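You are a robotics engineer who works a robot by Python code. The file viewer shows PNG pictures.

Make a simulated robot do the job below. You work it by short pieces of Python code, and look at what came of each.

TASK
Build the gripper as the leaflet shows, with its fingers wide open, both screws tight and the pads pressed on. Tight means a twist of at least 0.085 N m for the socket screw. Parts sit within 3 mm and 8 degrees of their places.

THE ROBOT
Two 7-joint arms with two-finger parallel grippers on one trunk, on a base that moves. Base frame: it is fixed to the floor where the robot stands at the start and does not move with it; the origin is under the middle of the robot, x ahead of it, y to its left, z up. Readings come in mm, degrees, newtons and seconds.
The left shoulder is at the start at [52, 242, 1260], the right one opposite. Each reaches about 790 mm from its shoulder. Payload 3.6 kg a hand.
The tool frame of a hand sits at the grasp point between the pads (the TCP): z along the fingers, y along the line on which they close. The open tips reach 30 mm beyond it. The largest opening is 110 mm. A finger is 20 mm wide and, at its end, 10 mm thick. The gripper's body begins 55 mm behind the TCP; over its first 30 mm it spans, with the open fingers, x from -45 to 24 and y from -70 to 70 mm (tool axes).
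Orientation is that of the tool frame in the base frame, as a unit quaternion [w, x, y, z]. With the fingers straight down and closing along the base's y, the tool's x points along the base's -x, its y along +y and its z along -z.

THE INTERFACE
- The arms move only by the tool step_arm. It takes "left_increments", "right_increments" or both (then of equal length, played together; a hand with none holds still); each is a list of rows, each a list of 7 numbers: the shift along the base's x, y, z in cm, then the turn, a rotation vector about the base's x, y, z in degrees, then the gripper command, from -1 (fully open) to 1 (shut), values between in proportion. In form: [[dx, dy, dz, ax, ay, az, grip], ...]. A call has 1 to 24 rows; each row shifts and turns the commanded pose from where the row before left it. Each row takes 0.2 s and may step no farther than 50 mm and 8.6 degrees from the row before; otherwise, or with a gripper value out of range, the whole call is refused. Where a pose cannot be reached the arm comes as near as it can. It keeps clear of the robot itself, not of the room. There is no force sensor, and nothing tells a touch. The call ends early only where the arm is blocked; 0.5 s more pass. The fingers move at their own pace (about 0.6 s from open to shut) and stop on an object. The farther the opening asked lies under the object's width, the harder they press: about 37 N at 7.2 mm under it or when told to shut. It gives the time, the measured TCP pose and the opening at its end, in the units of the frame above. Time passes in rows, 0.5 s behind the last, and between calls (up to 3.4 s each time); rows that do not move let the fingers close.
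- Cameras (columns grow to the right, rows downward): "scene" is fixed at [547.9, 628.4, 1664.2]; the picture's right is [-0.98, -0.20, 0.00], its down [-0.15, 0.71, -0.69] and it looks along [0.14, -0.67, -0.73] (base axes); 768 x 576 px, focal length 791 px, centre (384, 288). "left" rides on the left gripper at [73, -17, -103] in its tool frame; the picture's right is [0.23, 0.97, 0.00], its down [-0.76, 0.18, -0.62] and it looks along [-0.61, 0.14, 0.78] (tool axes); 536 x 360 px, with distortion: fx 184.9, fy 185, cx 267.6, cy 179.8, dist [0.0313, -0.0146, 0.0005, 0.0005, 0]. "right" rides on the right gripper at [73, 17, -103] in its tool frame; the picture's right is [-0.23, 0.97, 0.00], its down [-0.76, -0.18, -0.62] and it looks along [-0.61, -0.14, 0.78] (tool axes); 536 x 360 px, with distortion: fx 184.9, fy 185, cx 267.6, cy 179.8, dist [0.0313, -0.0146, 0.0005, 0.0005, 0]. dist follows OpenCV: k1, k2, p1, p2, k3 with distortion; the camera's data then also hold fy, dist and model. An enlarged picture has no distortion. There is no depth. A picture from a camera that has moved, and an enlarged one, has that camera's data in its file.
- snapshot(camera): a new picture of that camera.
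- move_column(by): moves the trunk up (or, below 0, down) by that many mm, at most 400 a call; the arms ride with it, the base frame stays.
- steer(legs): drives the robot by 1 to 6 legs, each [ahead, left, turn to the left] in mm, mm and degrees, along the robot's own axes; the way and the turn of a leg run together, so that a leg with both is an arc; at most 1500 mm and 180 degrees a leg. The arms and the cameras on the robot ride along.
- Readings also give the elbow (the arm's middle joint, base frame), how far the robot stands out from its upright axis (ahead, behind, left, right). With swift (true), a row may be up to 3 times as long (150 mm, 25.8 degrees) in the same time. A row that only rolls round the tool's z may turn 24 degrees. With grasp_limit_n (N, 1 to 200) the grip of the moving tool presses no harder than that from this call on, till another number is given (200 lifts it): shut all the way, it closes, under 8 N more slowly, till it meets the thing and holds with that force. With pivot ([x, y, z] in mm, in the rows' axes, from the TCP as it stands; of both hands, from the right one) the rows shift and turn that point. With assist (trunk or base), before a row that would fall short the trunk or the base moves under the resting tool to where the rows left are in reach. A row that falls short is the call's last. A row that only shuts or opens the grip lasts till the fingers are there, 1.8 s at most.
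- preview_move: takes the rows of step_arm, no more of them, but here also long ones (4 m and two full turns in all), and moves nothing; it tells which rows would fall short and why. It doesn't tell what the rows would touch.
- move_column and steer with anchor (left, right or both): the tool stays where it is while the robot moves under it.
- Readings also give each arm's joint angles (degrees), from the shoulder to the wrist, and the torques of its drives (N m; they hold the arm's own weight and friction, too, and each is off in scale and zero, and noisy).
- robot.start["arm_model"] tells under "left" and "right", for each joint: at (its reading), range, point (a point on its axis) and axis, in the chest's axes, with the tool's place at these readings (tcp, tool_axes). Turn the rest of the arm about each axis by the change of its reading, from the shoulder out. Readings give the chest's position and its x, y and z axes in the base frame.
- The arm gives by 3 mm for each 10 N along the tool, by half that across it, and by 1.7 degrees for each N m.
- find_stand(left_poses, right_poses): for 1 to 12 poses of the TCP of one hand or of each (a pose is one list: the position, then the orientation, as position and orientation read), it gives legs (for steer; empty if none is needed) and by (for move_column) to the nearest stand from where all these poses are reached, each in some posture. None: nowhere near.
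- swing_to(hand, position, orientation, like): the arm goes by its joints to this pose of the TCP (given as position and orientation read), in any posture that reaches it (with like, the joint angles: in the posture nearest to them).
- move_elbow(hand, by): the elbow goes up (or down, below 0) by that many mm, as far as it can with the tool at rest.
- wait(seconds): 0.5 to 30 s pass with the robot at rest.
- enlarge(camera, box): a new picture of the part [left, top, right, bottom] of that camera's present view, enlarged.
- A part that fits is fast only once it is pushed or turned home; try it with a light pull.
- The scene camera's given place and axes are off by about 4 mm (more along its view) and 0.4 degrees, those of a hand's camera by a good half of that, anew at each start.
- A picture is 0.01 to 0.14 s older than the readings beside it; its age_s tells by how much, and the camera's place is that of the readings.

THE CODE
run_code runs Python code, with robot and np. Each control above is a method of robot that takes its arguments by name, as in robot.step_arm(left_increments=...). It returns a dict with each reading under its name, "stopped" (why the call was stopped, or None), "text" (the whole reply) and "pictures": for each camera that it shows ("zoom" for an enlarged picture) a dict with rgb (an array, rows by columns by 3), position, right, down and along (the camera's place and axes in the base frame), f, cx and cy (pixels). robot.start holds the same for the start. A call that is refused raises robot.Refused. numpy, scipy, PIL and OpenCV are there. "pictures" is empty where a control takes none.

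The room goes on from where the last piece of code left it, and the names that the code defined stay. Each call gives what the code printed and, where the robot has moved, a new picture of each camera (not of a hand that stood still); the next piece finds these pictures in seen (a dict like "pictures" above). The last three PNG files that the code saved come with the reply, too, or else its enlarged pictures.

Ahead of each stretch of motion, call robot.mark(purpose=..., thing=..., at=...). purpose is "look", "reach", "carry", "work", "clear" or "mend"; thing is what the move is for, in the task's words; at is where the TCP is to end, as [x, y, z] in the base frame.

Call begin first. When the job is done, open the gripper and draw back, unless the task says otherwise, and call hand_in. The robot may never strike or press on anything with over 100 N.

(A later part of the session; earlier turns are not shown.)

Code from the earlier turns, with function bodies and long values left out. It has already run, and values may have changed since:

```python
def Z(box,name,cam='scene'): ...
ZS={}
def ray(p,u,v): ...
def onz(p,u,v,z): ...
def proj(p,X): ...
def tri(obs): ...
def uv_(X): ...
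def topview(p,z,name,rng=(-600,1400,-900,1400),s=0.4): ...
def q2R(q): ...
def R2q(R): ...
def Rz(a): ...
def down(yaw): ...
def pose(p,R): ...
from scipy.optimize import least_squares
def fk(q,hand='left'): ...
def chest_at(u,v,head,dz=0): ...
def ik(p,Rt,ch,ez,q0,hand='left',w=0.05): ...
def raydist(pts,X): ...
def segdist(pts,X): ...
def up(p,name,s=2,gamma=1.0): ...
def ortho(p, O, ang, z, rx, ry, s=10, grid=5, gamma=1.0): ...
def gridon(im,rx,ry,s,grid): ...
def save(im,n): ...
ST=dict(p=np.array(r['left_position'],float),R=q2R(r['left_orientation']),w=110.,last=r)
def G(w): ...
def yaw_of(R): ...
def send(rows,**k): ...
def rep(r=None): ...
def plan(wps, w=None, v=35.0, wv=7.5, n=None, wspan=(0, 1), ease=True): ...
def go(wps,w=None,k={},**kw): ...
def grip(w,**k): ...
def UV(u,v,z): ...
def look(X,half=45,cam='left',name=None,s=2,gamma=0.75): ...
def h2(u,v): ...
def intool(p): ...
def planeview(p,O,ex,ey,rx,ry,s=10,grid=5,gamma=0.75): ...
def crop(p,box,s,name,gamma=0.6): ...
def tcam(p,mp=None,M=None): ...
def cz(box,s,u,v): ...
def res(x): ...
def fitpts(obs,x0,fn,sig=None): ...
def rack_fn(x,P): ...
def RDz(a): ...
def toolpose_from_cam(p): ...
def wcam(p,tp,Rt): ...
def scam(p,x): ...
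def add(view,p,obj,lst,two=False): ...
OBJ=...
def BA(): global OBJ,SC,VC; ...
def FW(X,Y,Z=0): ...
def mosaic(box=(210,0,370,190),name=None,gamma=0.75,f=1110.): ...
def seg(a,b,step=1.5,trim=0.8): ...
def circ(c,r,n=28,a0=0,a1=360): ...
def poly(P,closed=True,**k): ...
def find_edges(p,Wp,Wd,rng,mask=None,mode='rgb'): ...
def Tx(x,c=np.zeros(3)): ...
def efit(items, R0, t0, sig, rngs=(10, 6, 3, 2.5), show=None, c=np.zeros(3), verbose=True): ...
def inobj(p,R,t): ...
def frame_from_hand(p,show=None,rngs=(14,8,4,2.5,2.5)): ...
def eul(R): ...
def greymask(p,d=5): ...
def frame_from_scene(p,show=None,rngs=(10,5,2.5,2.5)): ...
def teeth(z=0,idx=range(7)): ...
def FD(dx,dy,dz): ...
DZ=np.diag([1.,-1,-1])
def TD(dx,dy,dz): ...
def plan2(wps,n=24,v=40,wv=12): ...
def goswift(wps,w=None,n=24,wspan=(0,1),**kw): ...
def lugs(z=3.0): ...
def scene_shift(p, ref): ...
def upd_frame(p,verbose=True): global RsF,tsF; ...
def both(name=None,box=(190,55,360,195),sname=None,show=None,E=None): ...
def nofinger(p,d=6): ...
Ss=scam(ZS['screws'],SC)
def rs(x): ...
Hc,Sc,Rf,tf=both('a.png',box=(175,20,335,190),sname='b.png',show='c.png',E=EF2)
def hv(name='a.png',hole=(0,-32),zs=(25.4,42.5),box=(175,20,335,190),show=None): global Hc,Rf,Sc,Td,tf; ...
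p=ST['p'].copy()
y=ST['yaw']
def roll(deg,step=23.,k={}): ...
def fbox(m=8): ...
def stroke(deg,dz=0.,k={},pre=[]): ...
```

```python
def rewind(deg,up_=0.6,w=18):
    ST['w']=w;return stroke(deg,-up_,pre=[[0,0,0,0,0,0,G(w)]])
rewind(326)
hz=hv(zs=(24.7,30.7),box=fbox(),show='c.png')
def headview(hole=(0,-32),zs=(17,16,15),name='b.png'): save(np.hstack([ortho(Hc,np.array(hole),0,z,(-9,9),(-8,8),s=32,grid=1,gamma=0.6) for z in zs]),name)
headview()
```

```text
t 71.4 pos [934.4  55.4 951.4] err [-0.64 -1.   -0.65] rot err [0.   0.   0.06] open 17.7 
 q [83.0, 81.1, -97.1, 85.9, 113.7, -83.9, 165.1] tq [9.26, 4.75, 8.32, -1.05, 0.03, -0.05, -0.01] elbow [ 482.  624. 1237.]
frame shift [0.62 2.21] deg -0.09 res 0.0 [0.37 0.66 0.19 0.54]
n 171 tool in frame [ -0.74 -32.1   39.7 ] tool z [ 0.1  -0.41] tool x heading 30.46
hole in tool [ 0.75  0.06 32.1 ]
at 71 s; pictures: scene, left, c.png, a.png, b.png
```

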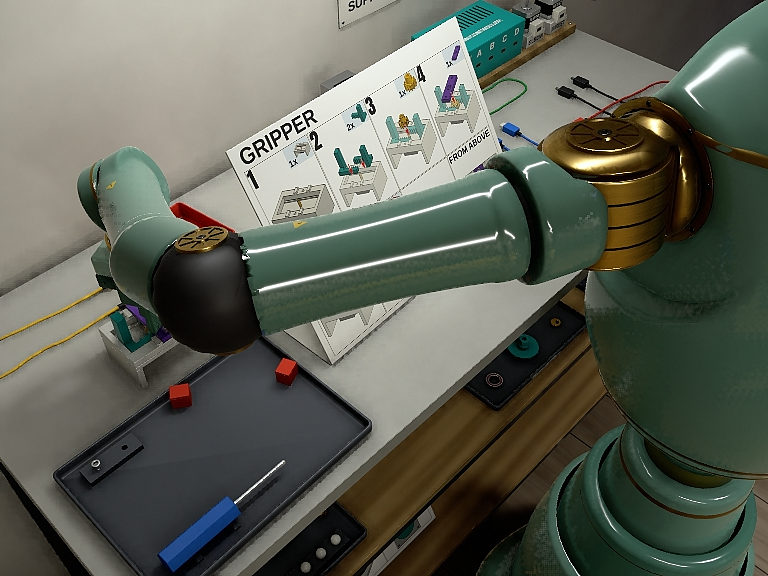

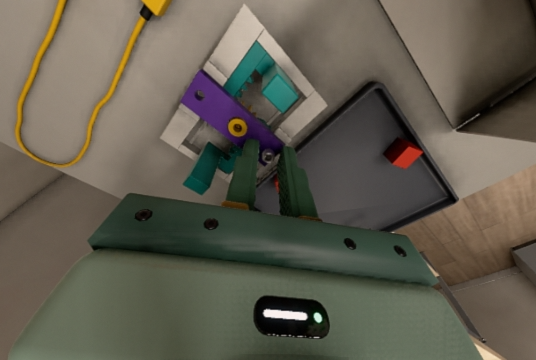

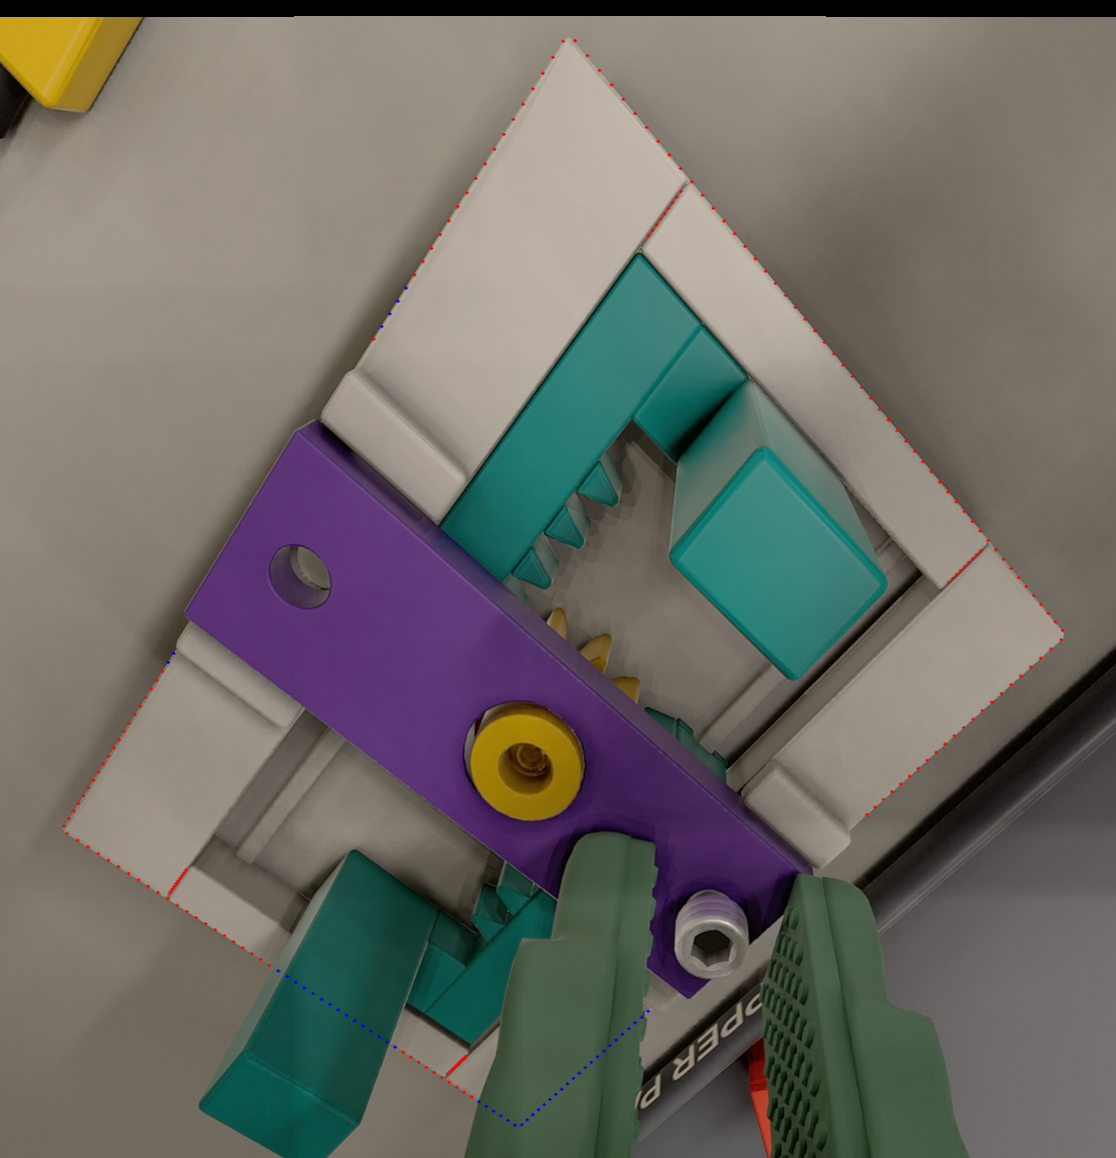

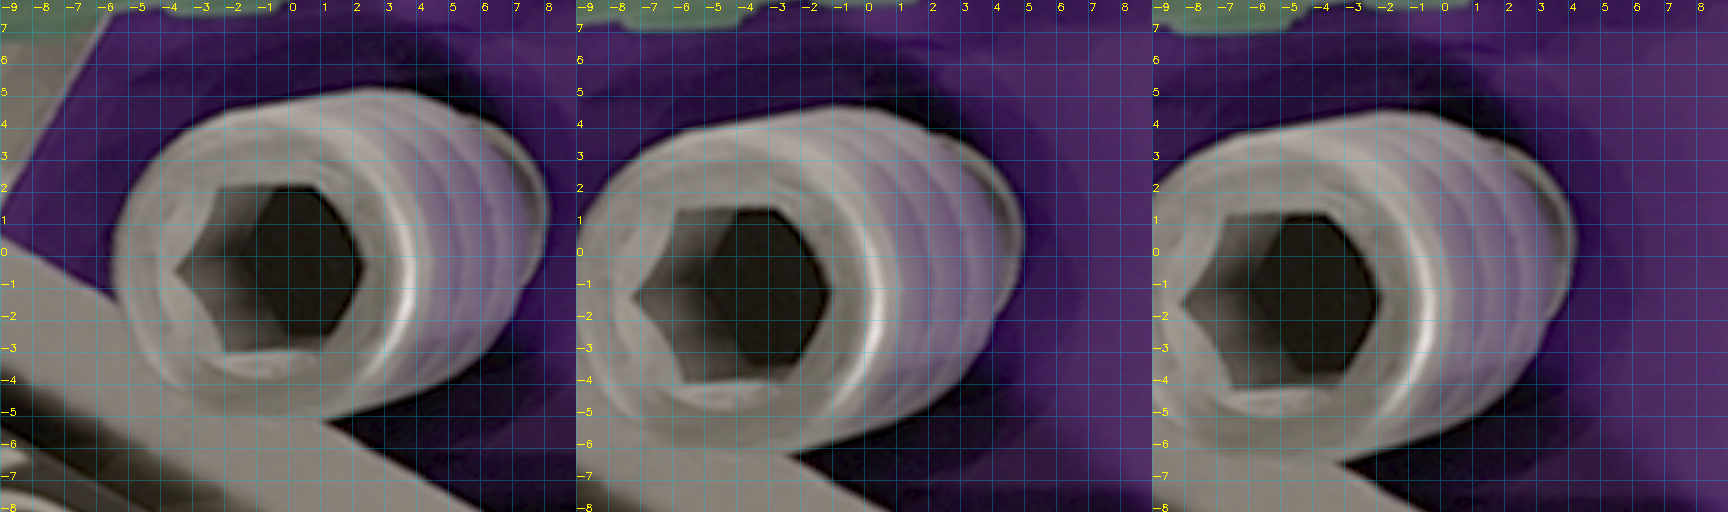

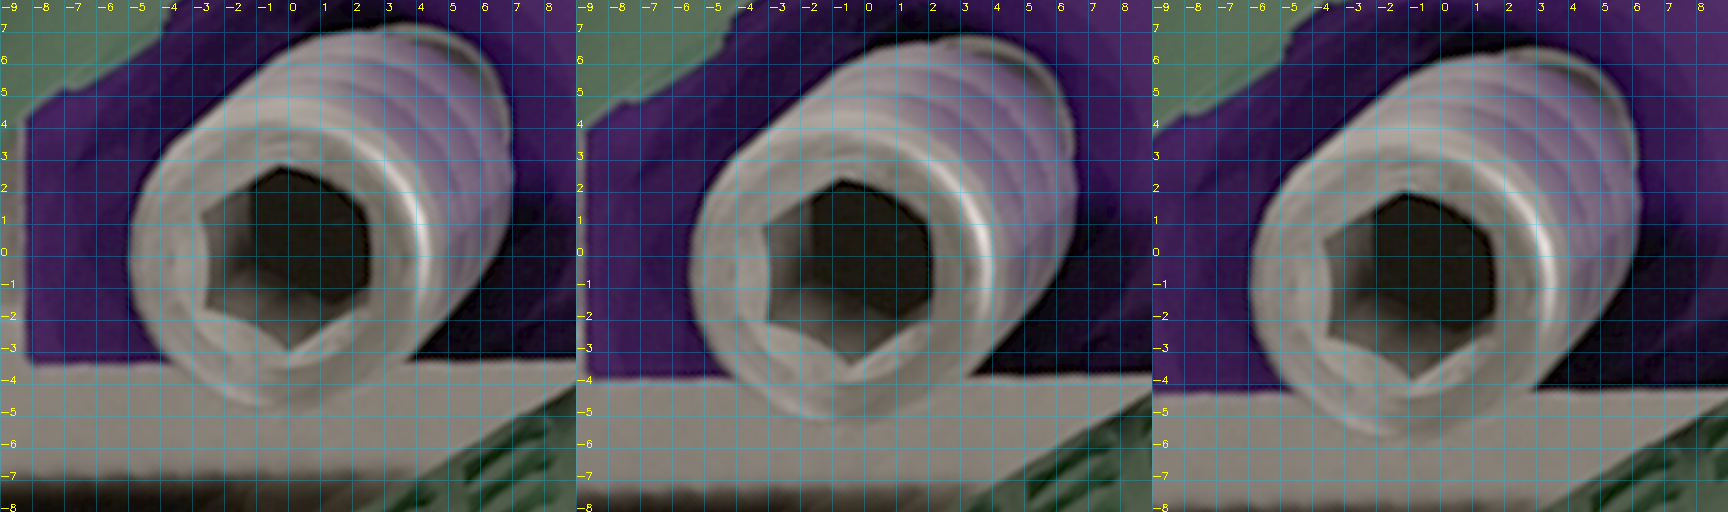

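```python
def regrip(dx=0,dy=0,dz=0,k={}):
    m=TD(dx,dy,dz);rows=[]
    if np.abs(m).max()>0: rows.append([*(m/10),0,0,0,G(ST['w']-2)]);ST['p']+=m
    ST['w']=0;return rows+[[0,0,0,0,0,0,1]]
stroke(-326,0.8,pre=regrip(0.6,0,-0.3))
hz=hv(zs=(23.5,29.5),box=fbox());headview(zs=(17,16.3,15.6))
```

```text
t 76.2 pos [933.9  55.5 951.9] err [-1.12 -0.3   0.35] rot err [0.16 0.04 0.26] open 8.3 
 q [68.7, 80.7, -80.7, 85.8, 112.3, -86.8, -159.4] tq [10.03, 8.34, 8.63, -0.66, 0.02, 0.02, 0.04] elbow [ 480.  626. 1230.]
frame shift [1.85 2.23] deg 0.13 res 0.0 [0.26 0.69 0.15 0.57]
n 163 tool in frame [  0.   -31.89  39.58] tool z [-0.07 -0.49] tool x heading 65.65
hole in tool [ 0.16 -0.03 31.98]
at 76 s; pictures: scene, left, a.png, b.png
```

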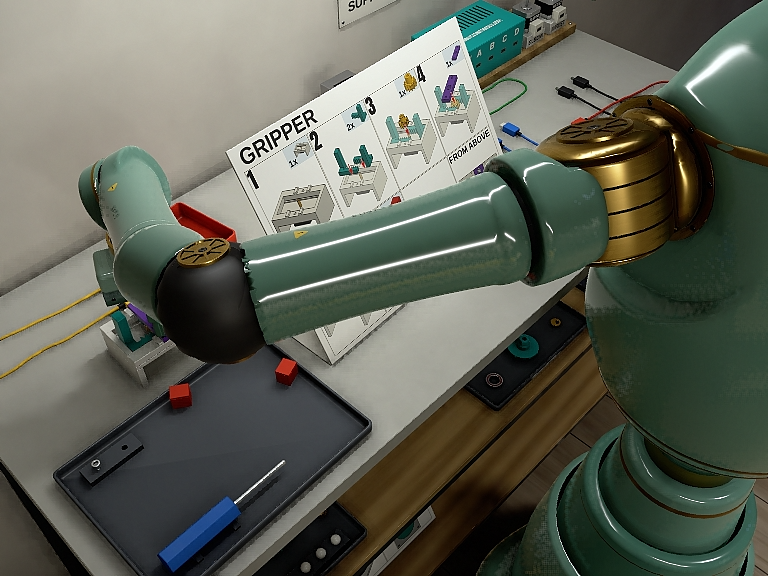

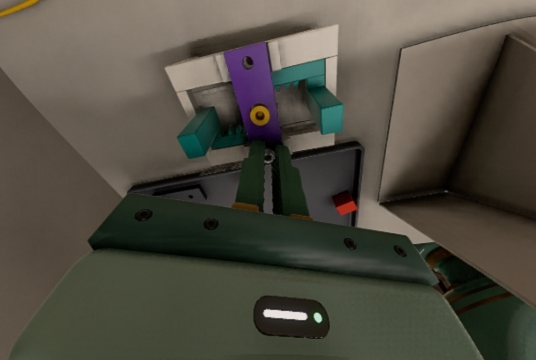

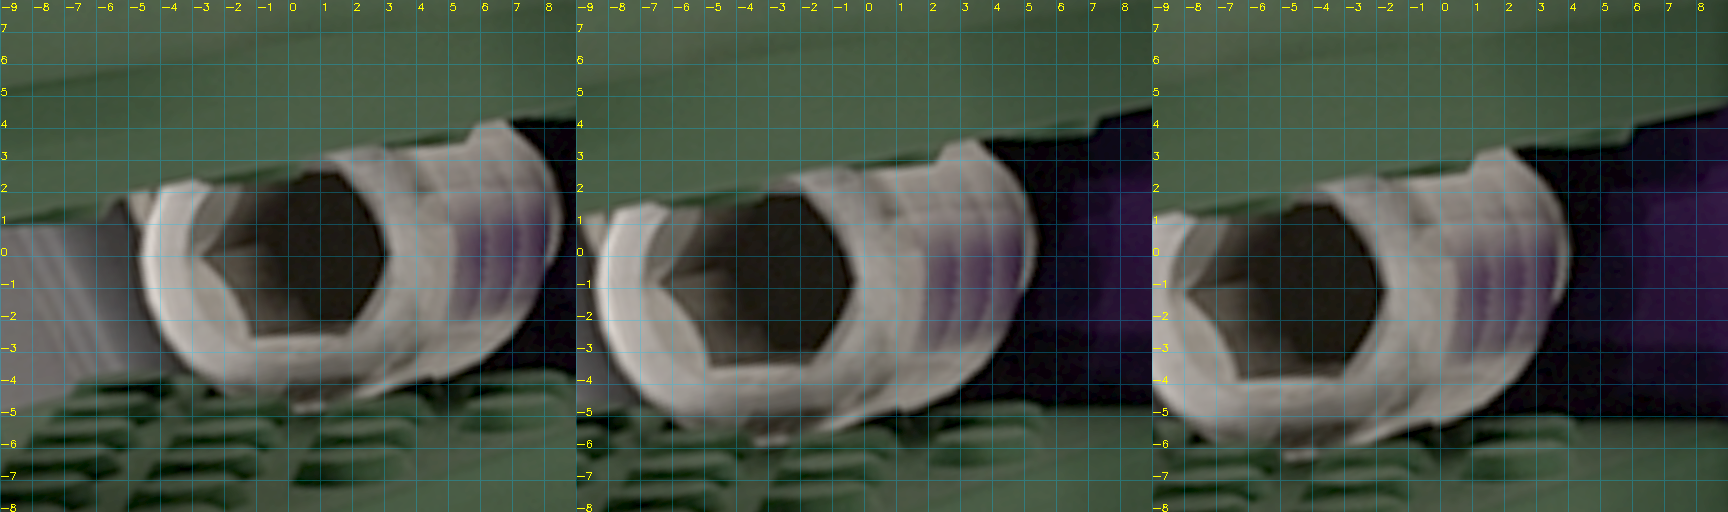

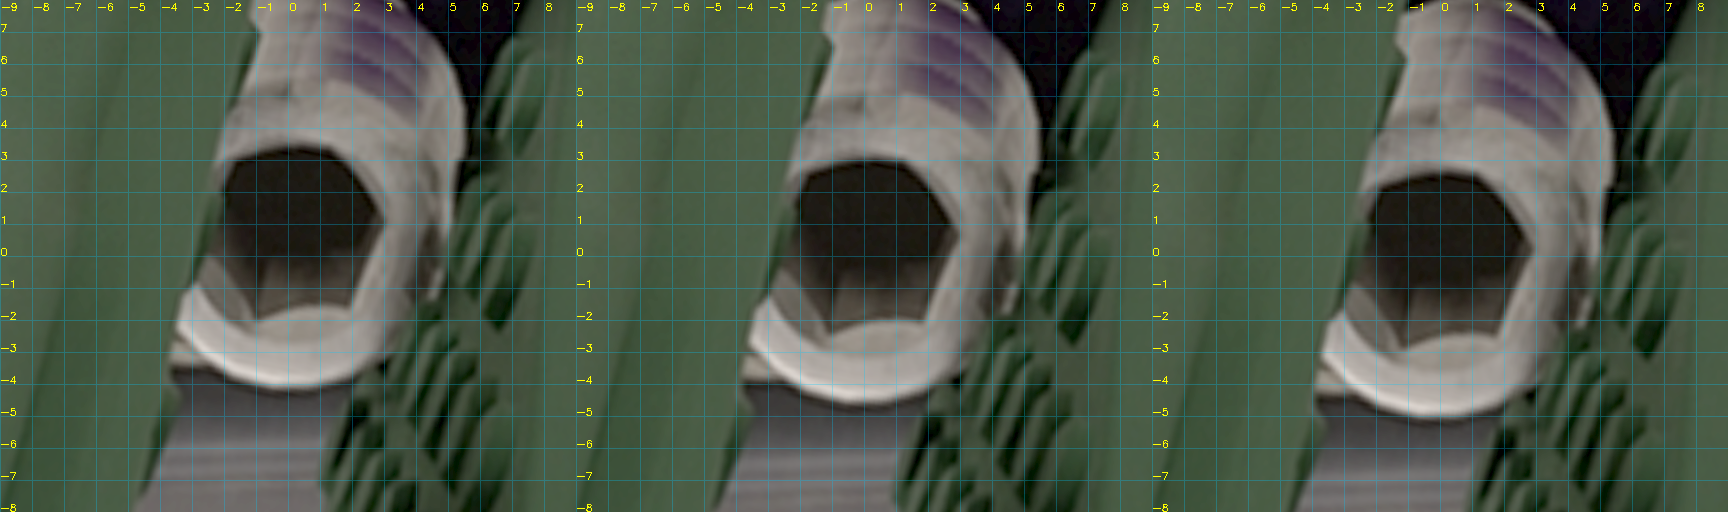

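```python
rewind(326,0.7,17)
hz=hv(zs=(23.5,29.5),box=fbox());headview(zs=(16.6,16.1,15.6),name='c.png')
if np.abs(hz[:2]).max()<1.5:
    c=np.where(np.abs(hz[:2]-[0.15,0])>0.35,(hz[:2]-[0.15,0])*0.8,0)
    stroke(-326,0.8,pre=regrip(c[0],c[1],0))
    hz=hv(zs=(24,30),box=fbox());headview(zs=(15.7,15.2,14.7))
```

```text
t 80.1 pos [932.5  56.6 953.5] err [-2.52  0.8   1.25] rot err [ 0.16 -0.    0.38] open 17.5 
 q [80.9, 81.2, -94.4, 86.3, 113.5, -84.8, 166.0] tq [9.02, 5.14, 8.4, -0.96, 0.01, 0.02, -0.05] elbow [ 480.  628. 1235.]
frame shift [1.55 1.87] deg 0.11 res 0.0 [0.39 0.66 0.17 0.58]
n 171 tool in frame [ -0.83 -31.97  41.22] tool z [-0.07 -0.39] tool x heading 31.60
hole in tool [ 0.84  0.29 33.61]
t 84.3 pos [934.8  54.6 951.8] err [-0.2  -0.65  0.35] rot err [0.16 0.04 0.  ] open 8.7 
 q [67.8, 80.6, -79.5, 85.8, 112.2, -87.2, -159.5] tq [9.34, 7.2, 8.32, -1.17, 0.06, 0.0, 0.0] elbow [ 479.  624. 1225.]
frame shift [3.69 2.04] deg -2.34 res 0.2 [0.25 0.64 0.15 0.65]
n 162 tool in frame [  0.22 -31.33  39.81] tool z [-0.06 -0.62] tool x heading 66.94
hole in tool [-0.37 -0.04 32.22]
at 84 s; pictures: scene, c.png, a.png, b.png
```

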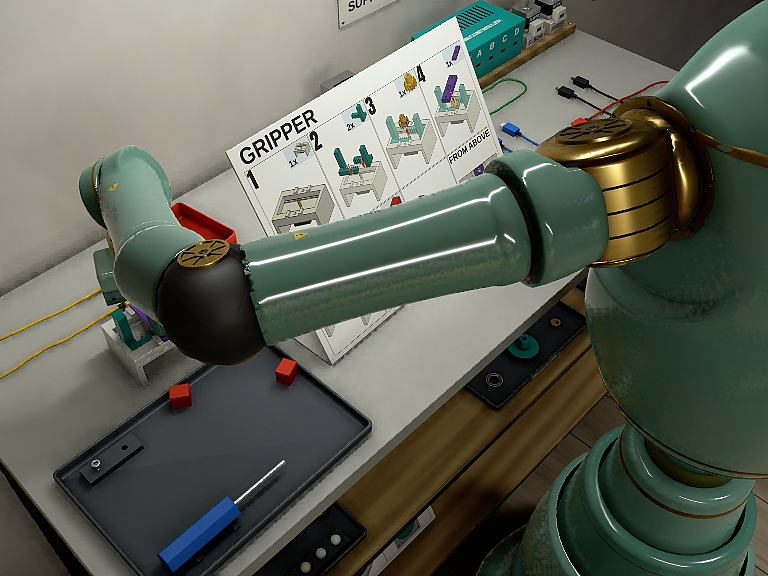

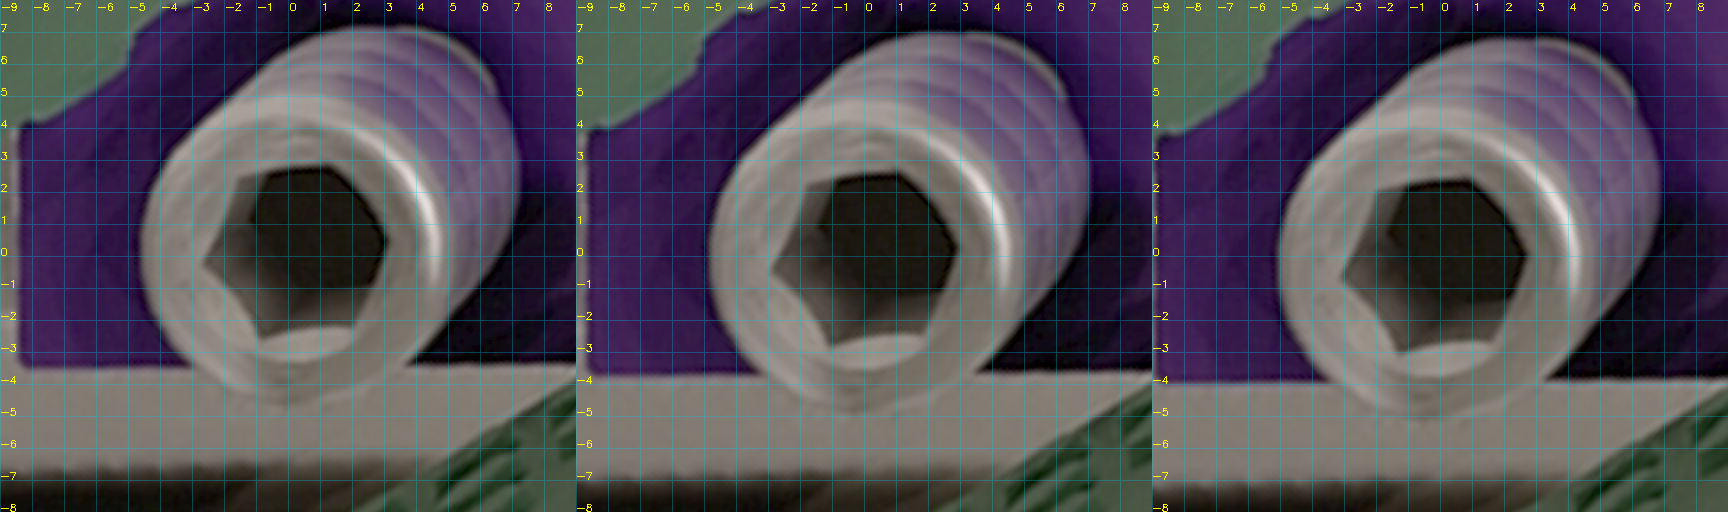

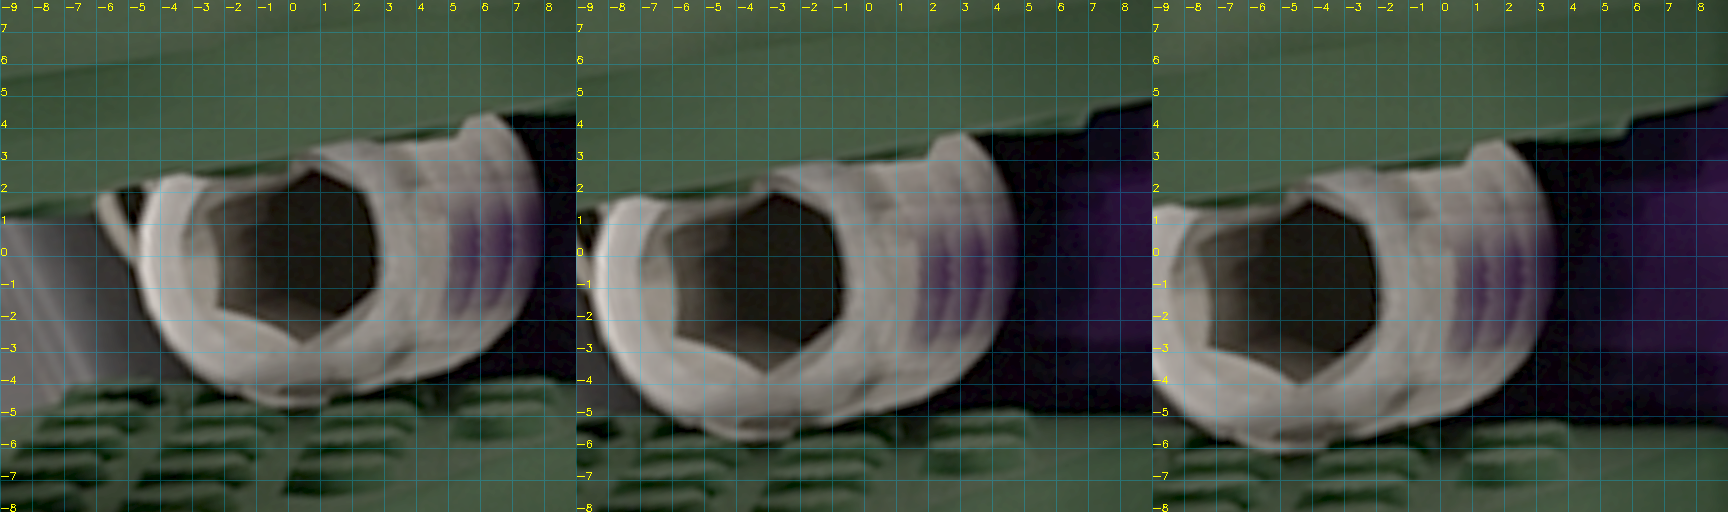

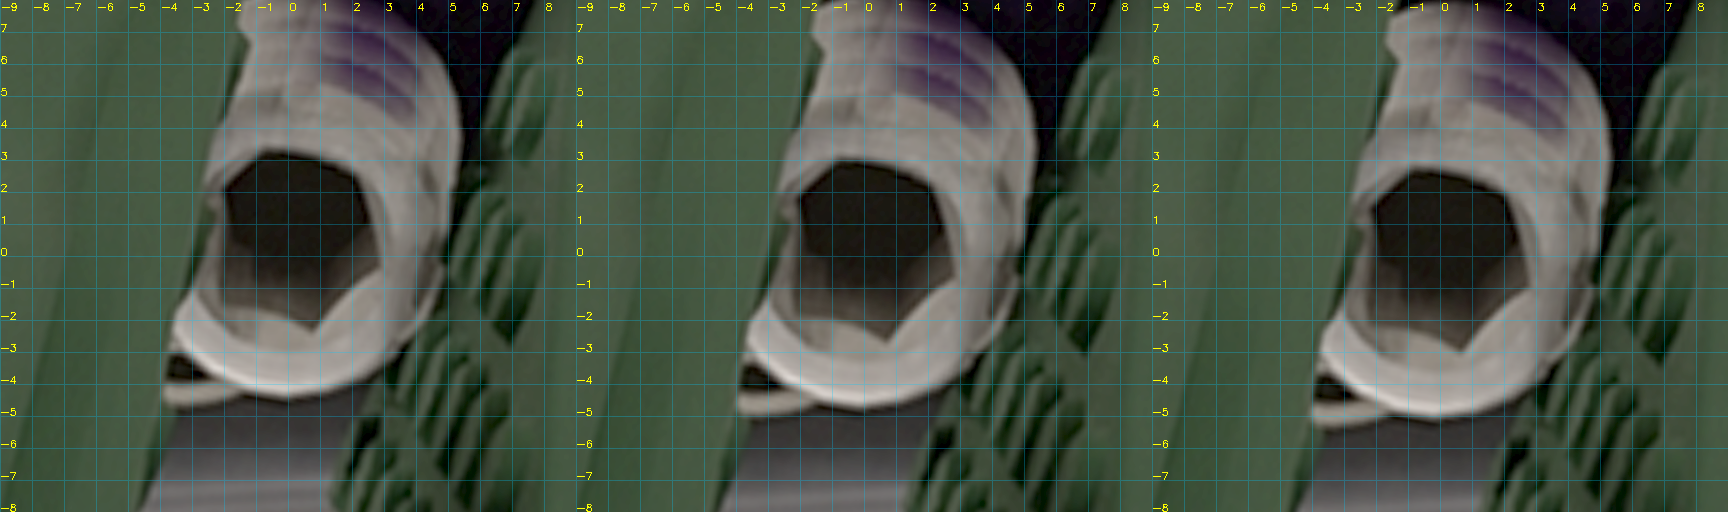

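```python
robot.mark(purpose='clear',thing='first screw',at=[935,60,985])
send([[0,0,0,0,0,0,G(19)]]);ST['w']=19
s2=onz(Ss,245,348,880.3);print(s2,ST['yaw']);p=ST['p'].copy();y=ST['yaw']
robot.mark(purpose='reach',thing='second screw',at=[float(s2[0]),float(s2[1]),905.3])
goswift([[p[0],p[1],p[2]+16,y+12],list(FW(-25,-62,72))+[y+110],[945,190,965,20],[s2[0]+1.6,s2[1]-1.0,923,92]],21,n=22,v=22,wv=20)
ZS['P']=mosaic((215,90,330,190),'a.png');ZS['P_S']=look(s2+[0,0,10],50,cam='scene',name='b.png',gamma=0.6)
Td=inobj(tcam(ZS['P']),DZ,np.zeros(3));tp=toolpose_from_cam(ZS['P'])[0];print(tp);save(ortho(Td,(0,0),0,-41.5,(-15,15),(-12,12),s=30,grid=1,gamma=0.7),'c.png')
```

```text
[956.51 230.29 880.3 ] -238.0
max step 15.153600986709824 17.383698543927323
t 90.9 pos [956.2 230.  922.2] err [-1.91  0.71 -0.8 ] rot err [ 0.09 -0.24  0.11] open 19.8 
 q [49.5, 93.1, -76.7, 72.5, 122.5, -70.4, 135.6] tq [6.04, 13.67, 7.5, -2.81, 0.07, -0.1, 0.03] elbow [ 423.  650. 1250.]
[955.61 230.7  919.8 ]
at 91 s; pictures: scene, left, a.png, b.png, c.png
```

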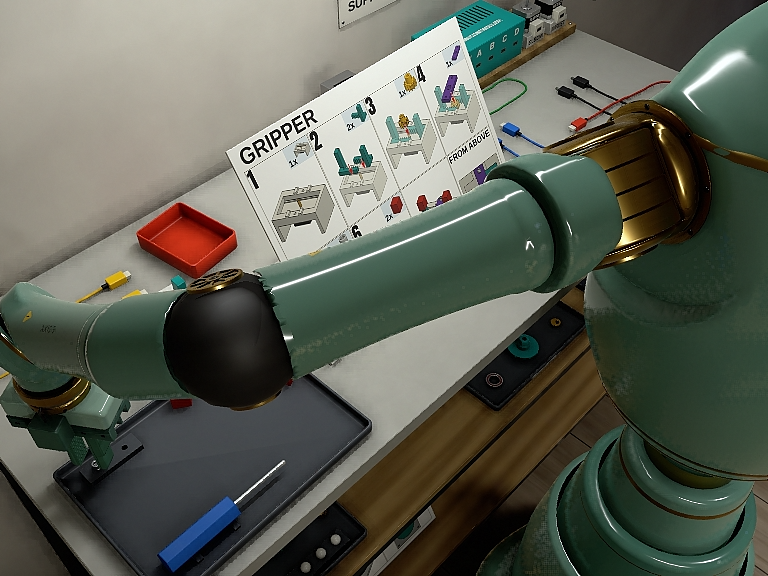

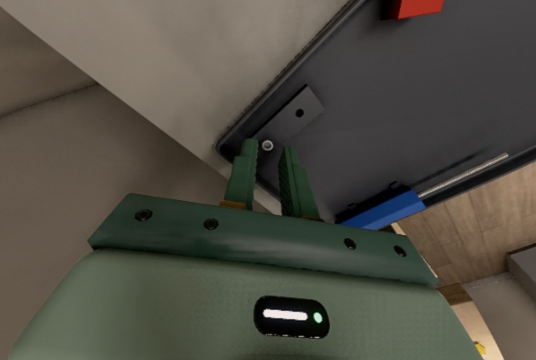

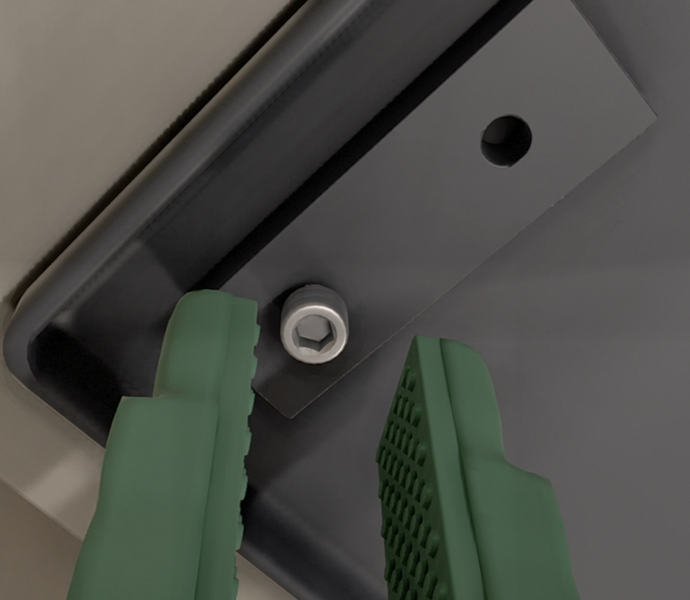

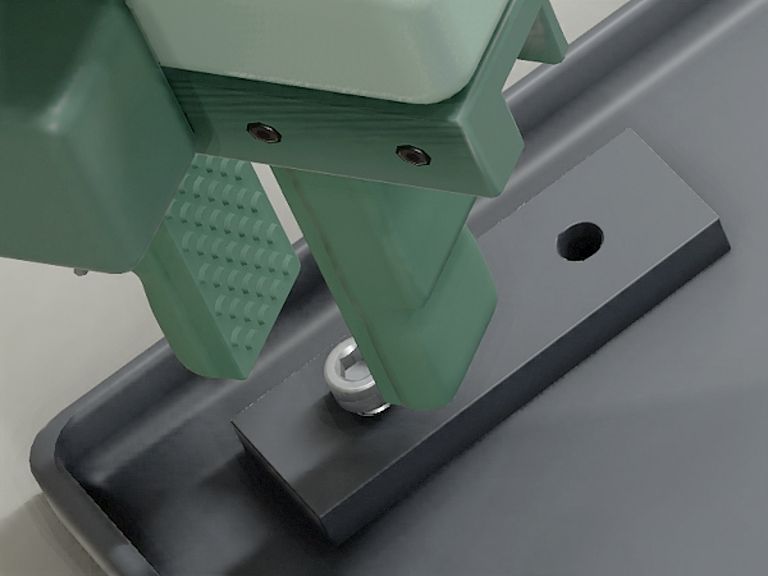

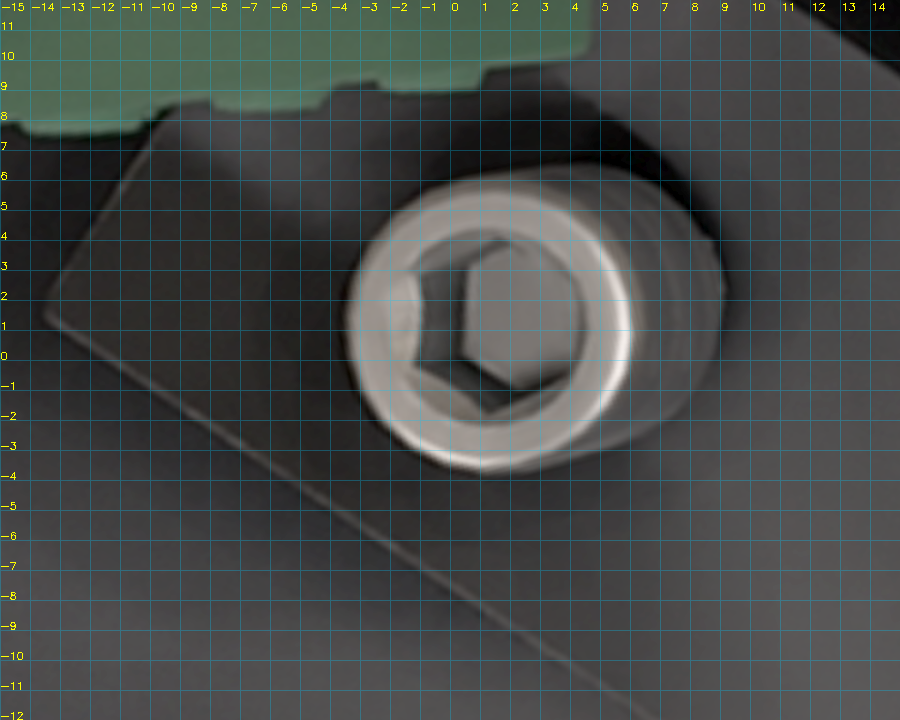

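```python
def screw_in_tool(H,Sz,c1,c2,hxy,hz_,w,s):
    Sk=scam(Sz,SC);T=tcam(H);tp,Rt=toolpose_from_cam(H);hc=proj(T,DZ@[hxy[0],hxy[1],-hz_])[0];yy=-(w/2+1.15)
    r_=least_squares(lambda x:np.r_[proj(Sk,x+Rt@[-10.1,yy,30])[0]-c1,proj(Sk,x+Rt@[10.1,yy,30])[0]-c2,proj(T,Rt.T@(s-x))[0]-hc],tp)
    d=Rt.T@(s-r_.x);print(r_.x,r_.fun,d);return d
d=screw_in_tool(ZS['P'],ZS['P_S'],(247,380),(300,268),(1.3,1.2),41.5,19.8,s2)
p=ST['p'].copy();y=ST['yaw'];m=(d[0]-0.1,d[1],d[2]-25.3)
go([list(p+TD(m[0],m[1],8))+[y],list(p+TD(*m))+[y]],v=7)
ZS['Q']=mosaic((225,110,320,190));ZS['Q_S']=look(s2+[0,0,10],50,cam='scene',name='b.png',gamma=0.6)
Td=inobj(tcam(ZS['Q']),DZ,np.zeros(3));save(ortho(Td,(0,0),0,-25.2,(-15,15),(-12,12),s=30,grid=1,gamma=0.7),'c.png')
```

```text
[954.97 231.65 921.15] [-3.57  3.59  2.08 -3.37 -1.56  0.68] [ 1.48 -1.47 40.84]
t 91.8 pos [958.8 226.6 907.3] err [-0.83 -1.37 -0.16] rot err [ 0.   -0.16 -0.06] open 19.8 
 q [48.7, 91.0, -77.2, 70.3, 122.3, -68.8, 134.4] tq [5.31, 14.85, 6.81, -2.36, 0.02, 0.0, 0.04] elbow [ 432.  648. 1239.]
at 92 s; pictures: scene, left, b.png, c.png
```

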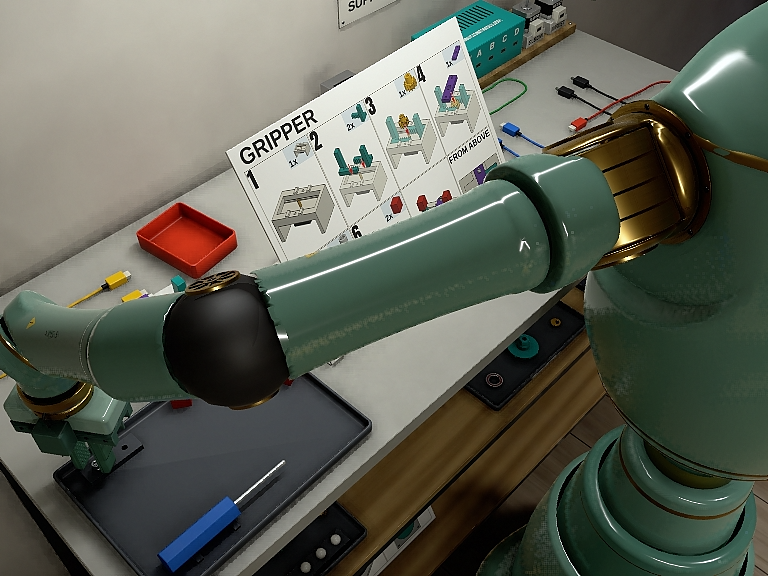

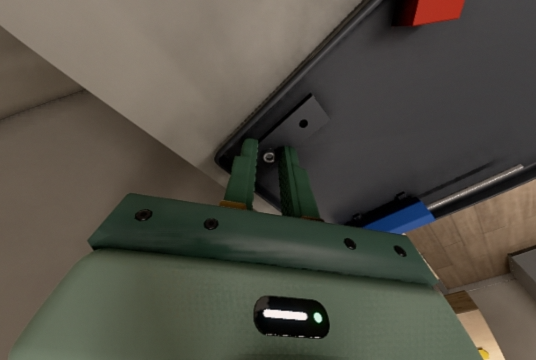

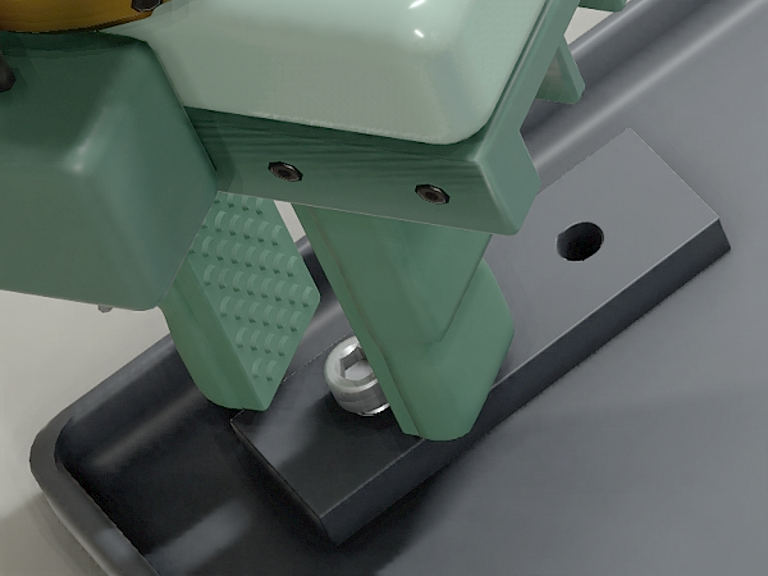

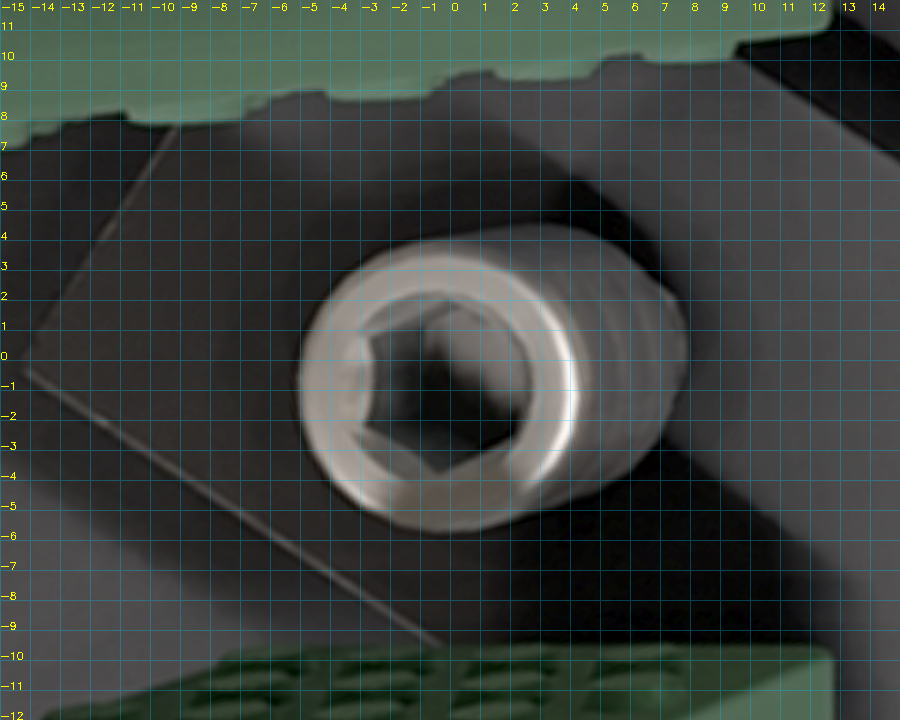

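```python
d=screw_in_tool(ZS['Q'],ZS['Q_S'],(265,411),(321,298),(-0.38,-0.9),25.2,19.8,s2)
m=TD(np.clip(d[0],-1,1),np.clip(d[1],-1,1),np.clip(d[2]-25.2,-1,1.5))
send([[*(m/10),0,0,0,G(15)],[0,0,0,0,0,0,1]]);ST['p']+=m;ST['w']=0;rep()
ZS['R']=mosaic((225,110,320,190));ZS['R_S']=look(s2+[0,0,10],50,cam='scene',name='b.png',gamma=0.6)
Td=inobj(tcam(ZS['R']),DZ,np.zeros(3));save(ortho(Td,(0,0),0,-25.2,(-15,15),(-12,12),s=30,grid=1,gamma=0.7),'c.png')
```

```text
[957.44 228.78 907.16] [-1.84  2.58 -0.27 -2.3  -2.01  0.78] [-1.55  0.9  26.86]
t 92.5 pos [956.9 229.4 905.2] err [-1.8   0.46 -0.76] rot err [ 0.   -0.16 -0.06] open 8.7 
 q [48.4, 91.1, -77.4, 70.4, 122.4, -68.2, 134.1] tq [5.82, 14.97, 6.88, -2.49, 0.1, -0.12, -0.01] elbow [ 429.  646. 1243.]
at 93 s; pictures: scene, left, b.png, c.png
```

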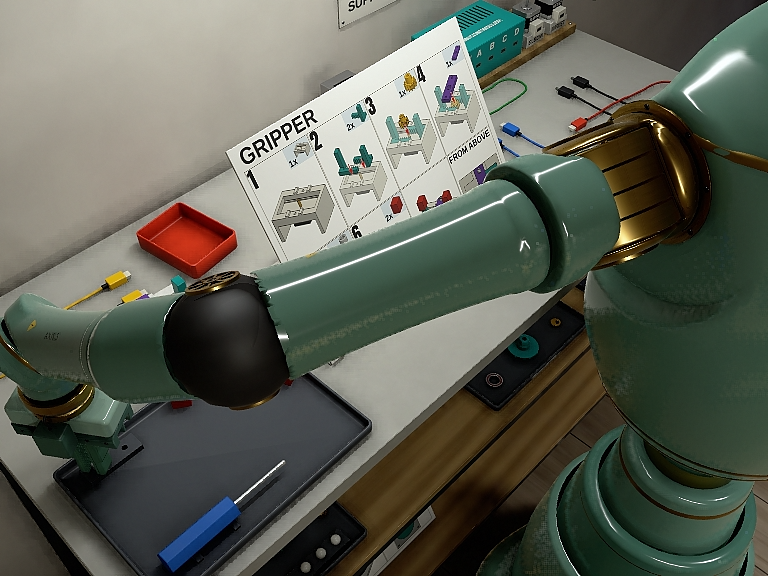

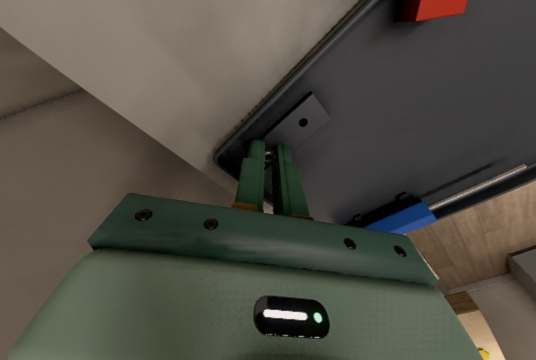

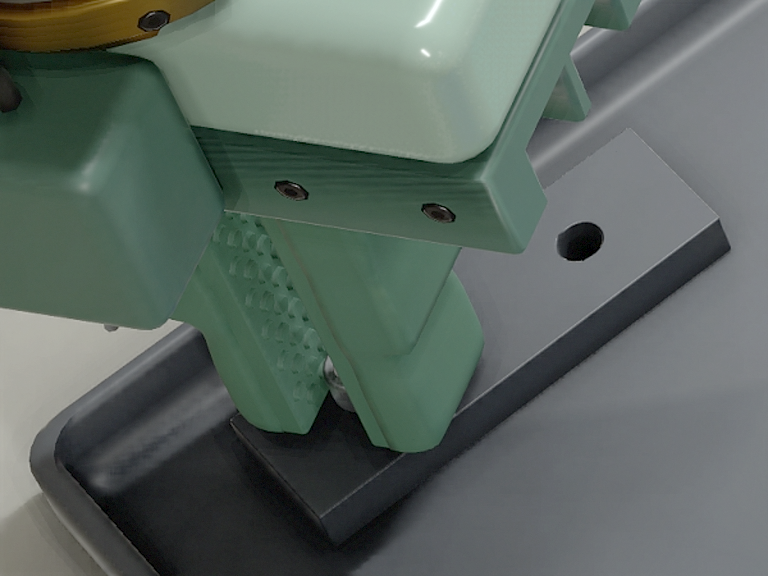

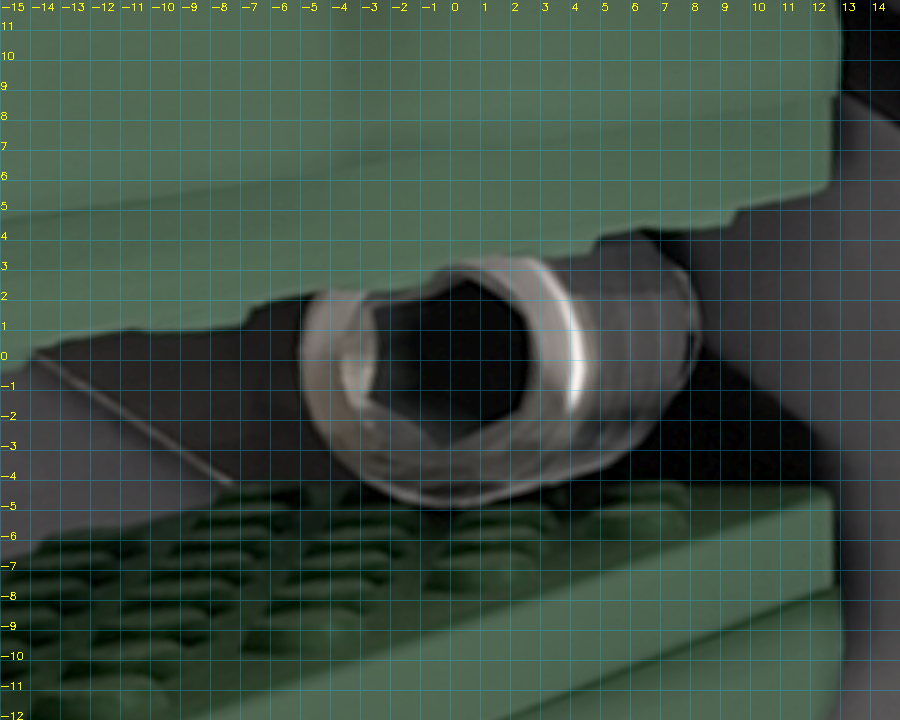

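```python
print(OBJ['frame'])
t=FW(0,32,54)+np.array([1.0,-0.3,1.5]);p=ST['p'].copy()
robot.mark(purpose='carry',thing='second screw',at=[float(t[0]),float(t[1]),953])
go([[p[0],p[1],p[2]+8,92],[p[0],p[1],p[2]+22,92],list(FW(-70,-70,68))+[93],list(FW(-8,-25,74))+[94],list(FW(0,22,68))+[95],list(t)+[95]],v=26)
hz=hv(hole=(0,32),zs=(24.3,41.4),box=fbox(),show='c.png')
save(ortho(Hc,(0,0),0,7.6,(-20,20),(-42,42),s=11,grid=2,gamma=0.6),'b.png')
```

```text
[ 959.03   37.76  910.55 -124.92]
t 95.6 pos [984.8  16.8 964.6] err [-1.47 -2.34 -1.45] rot err [ 0.01 -0.16 -0.22] open 8.7 
 q [87.6, 69.5, -99.8, 68.1, 119.1, -87.0, 166.4] tq [12.06, 3.31, 7.78, -1.47, 0.02, 0.0, 0.03] elbow [ 531.  591. 1235.]
frame shift [3.68 2.4 ] deg -2.07 res 0.05 [0.32 0.89 0.55 0.87]
n 152 tool in frame [ 0.93 31.63 54.41] tool z [-0.13 -0.2 ] tool x heading 39.74
hole in tool [-0.29 -0.94 46.81]
at 96 s; pictures: scene, left, c.png, a.png, b.png
```

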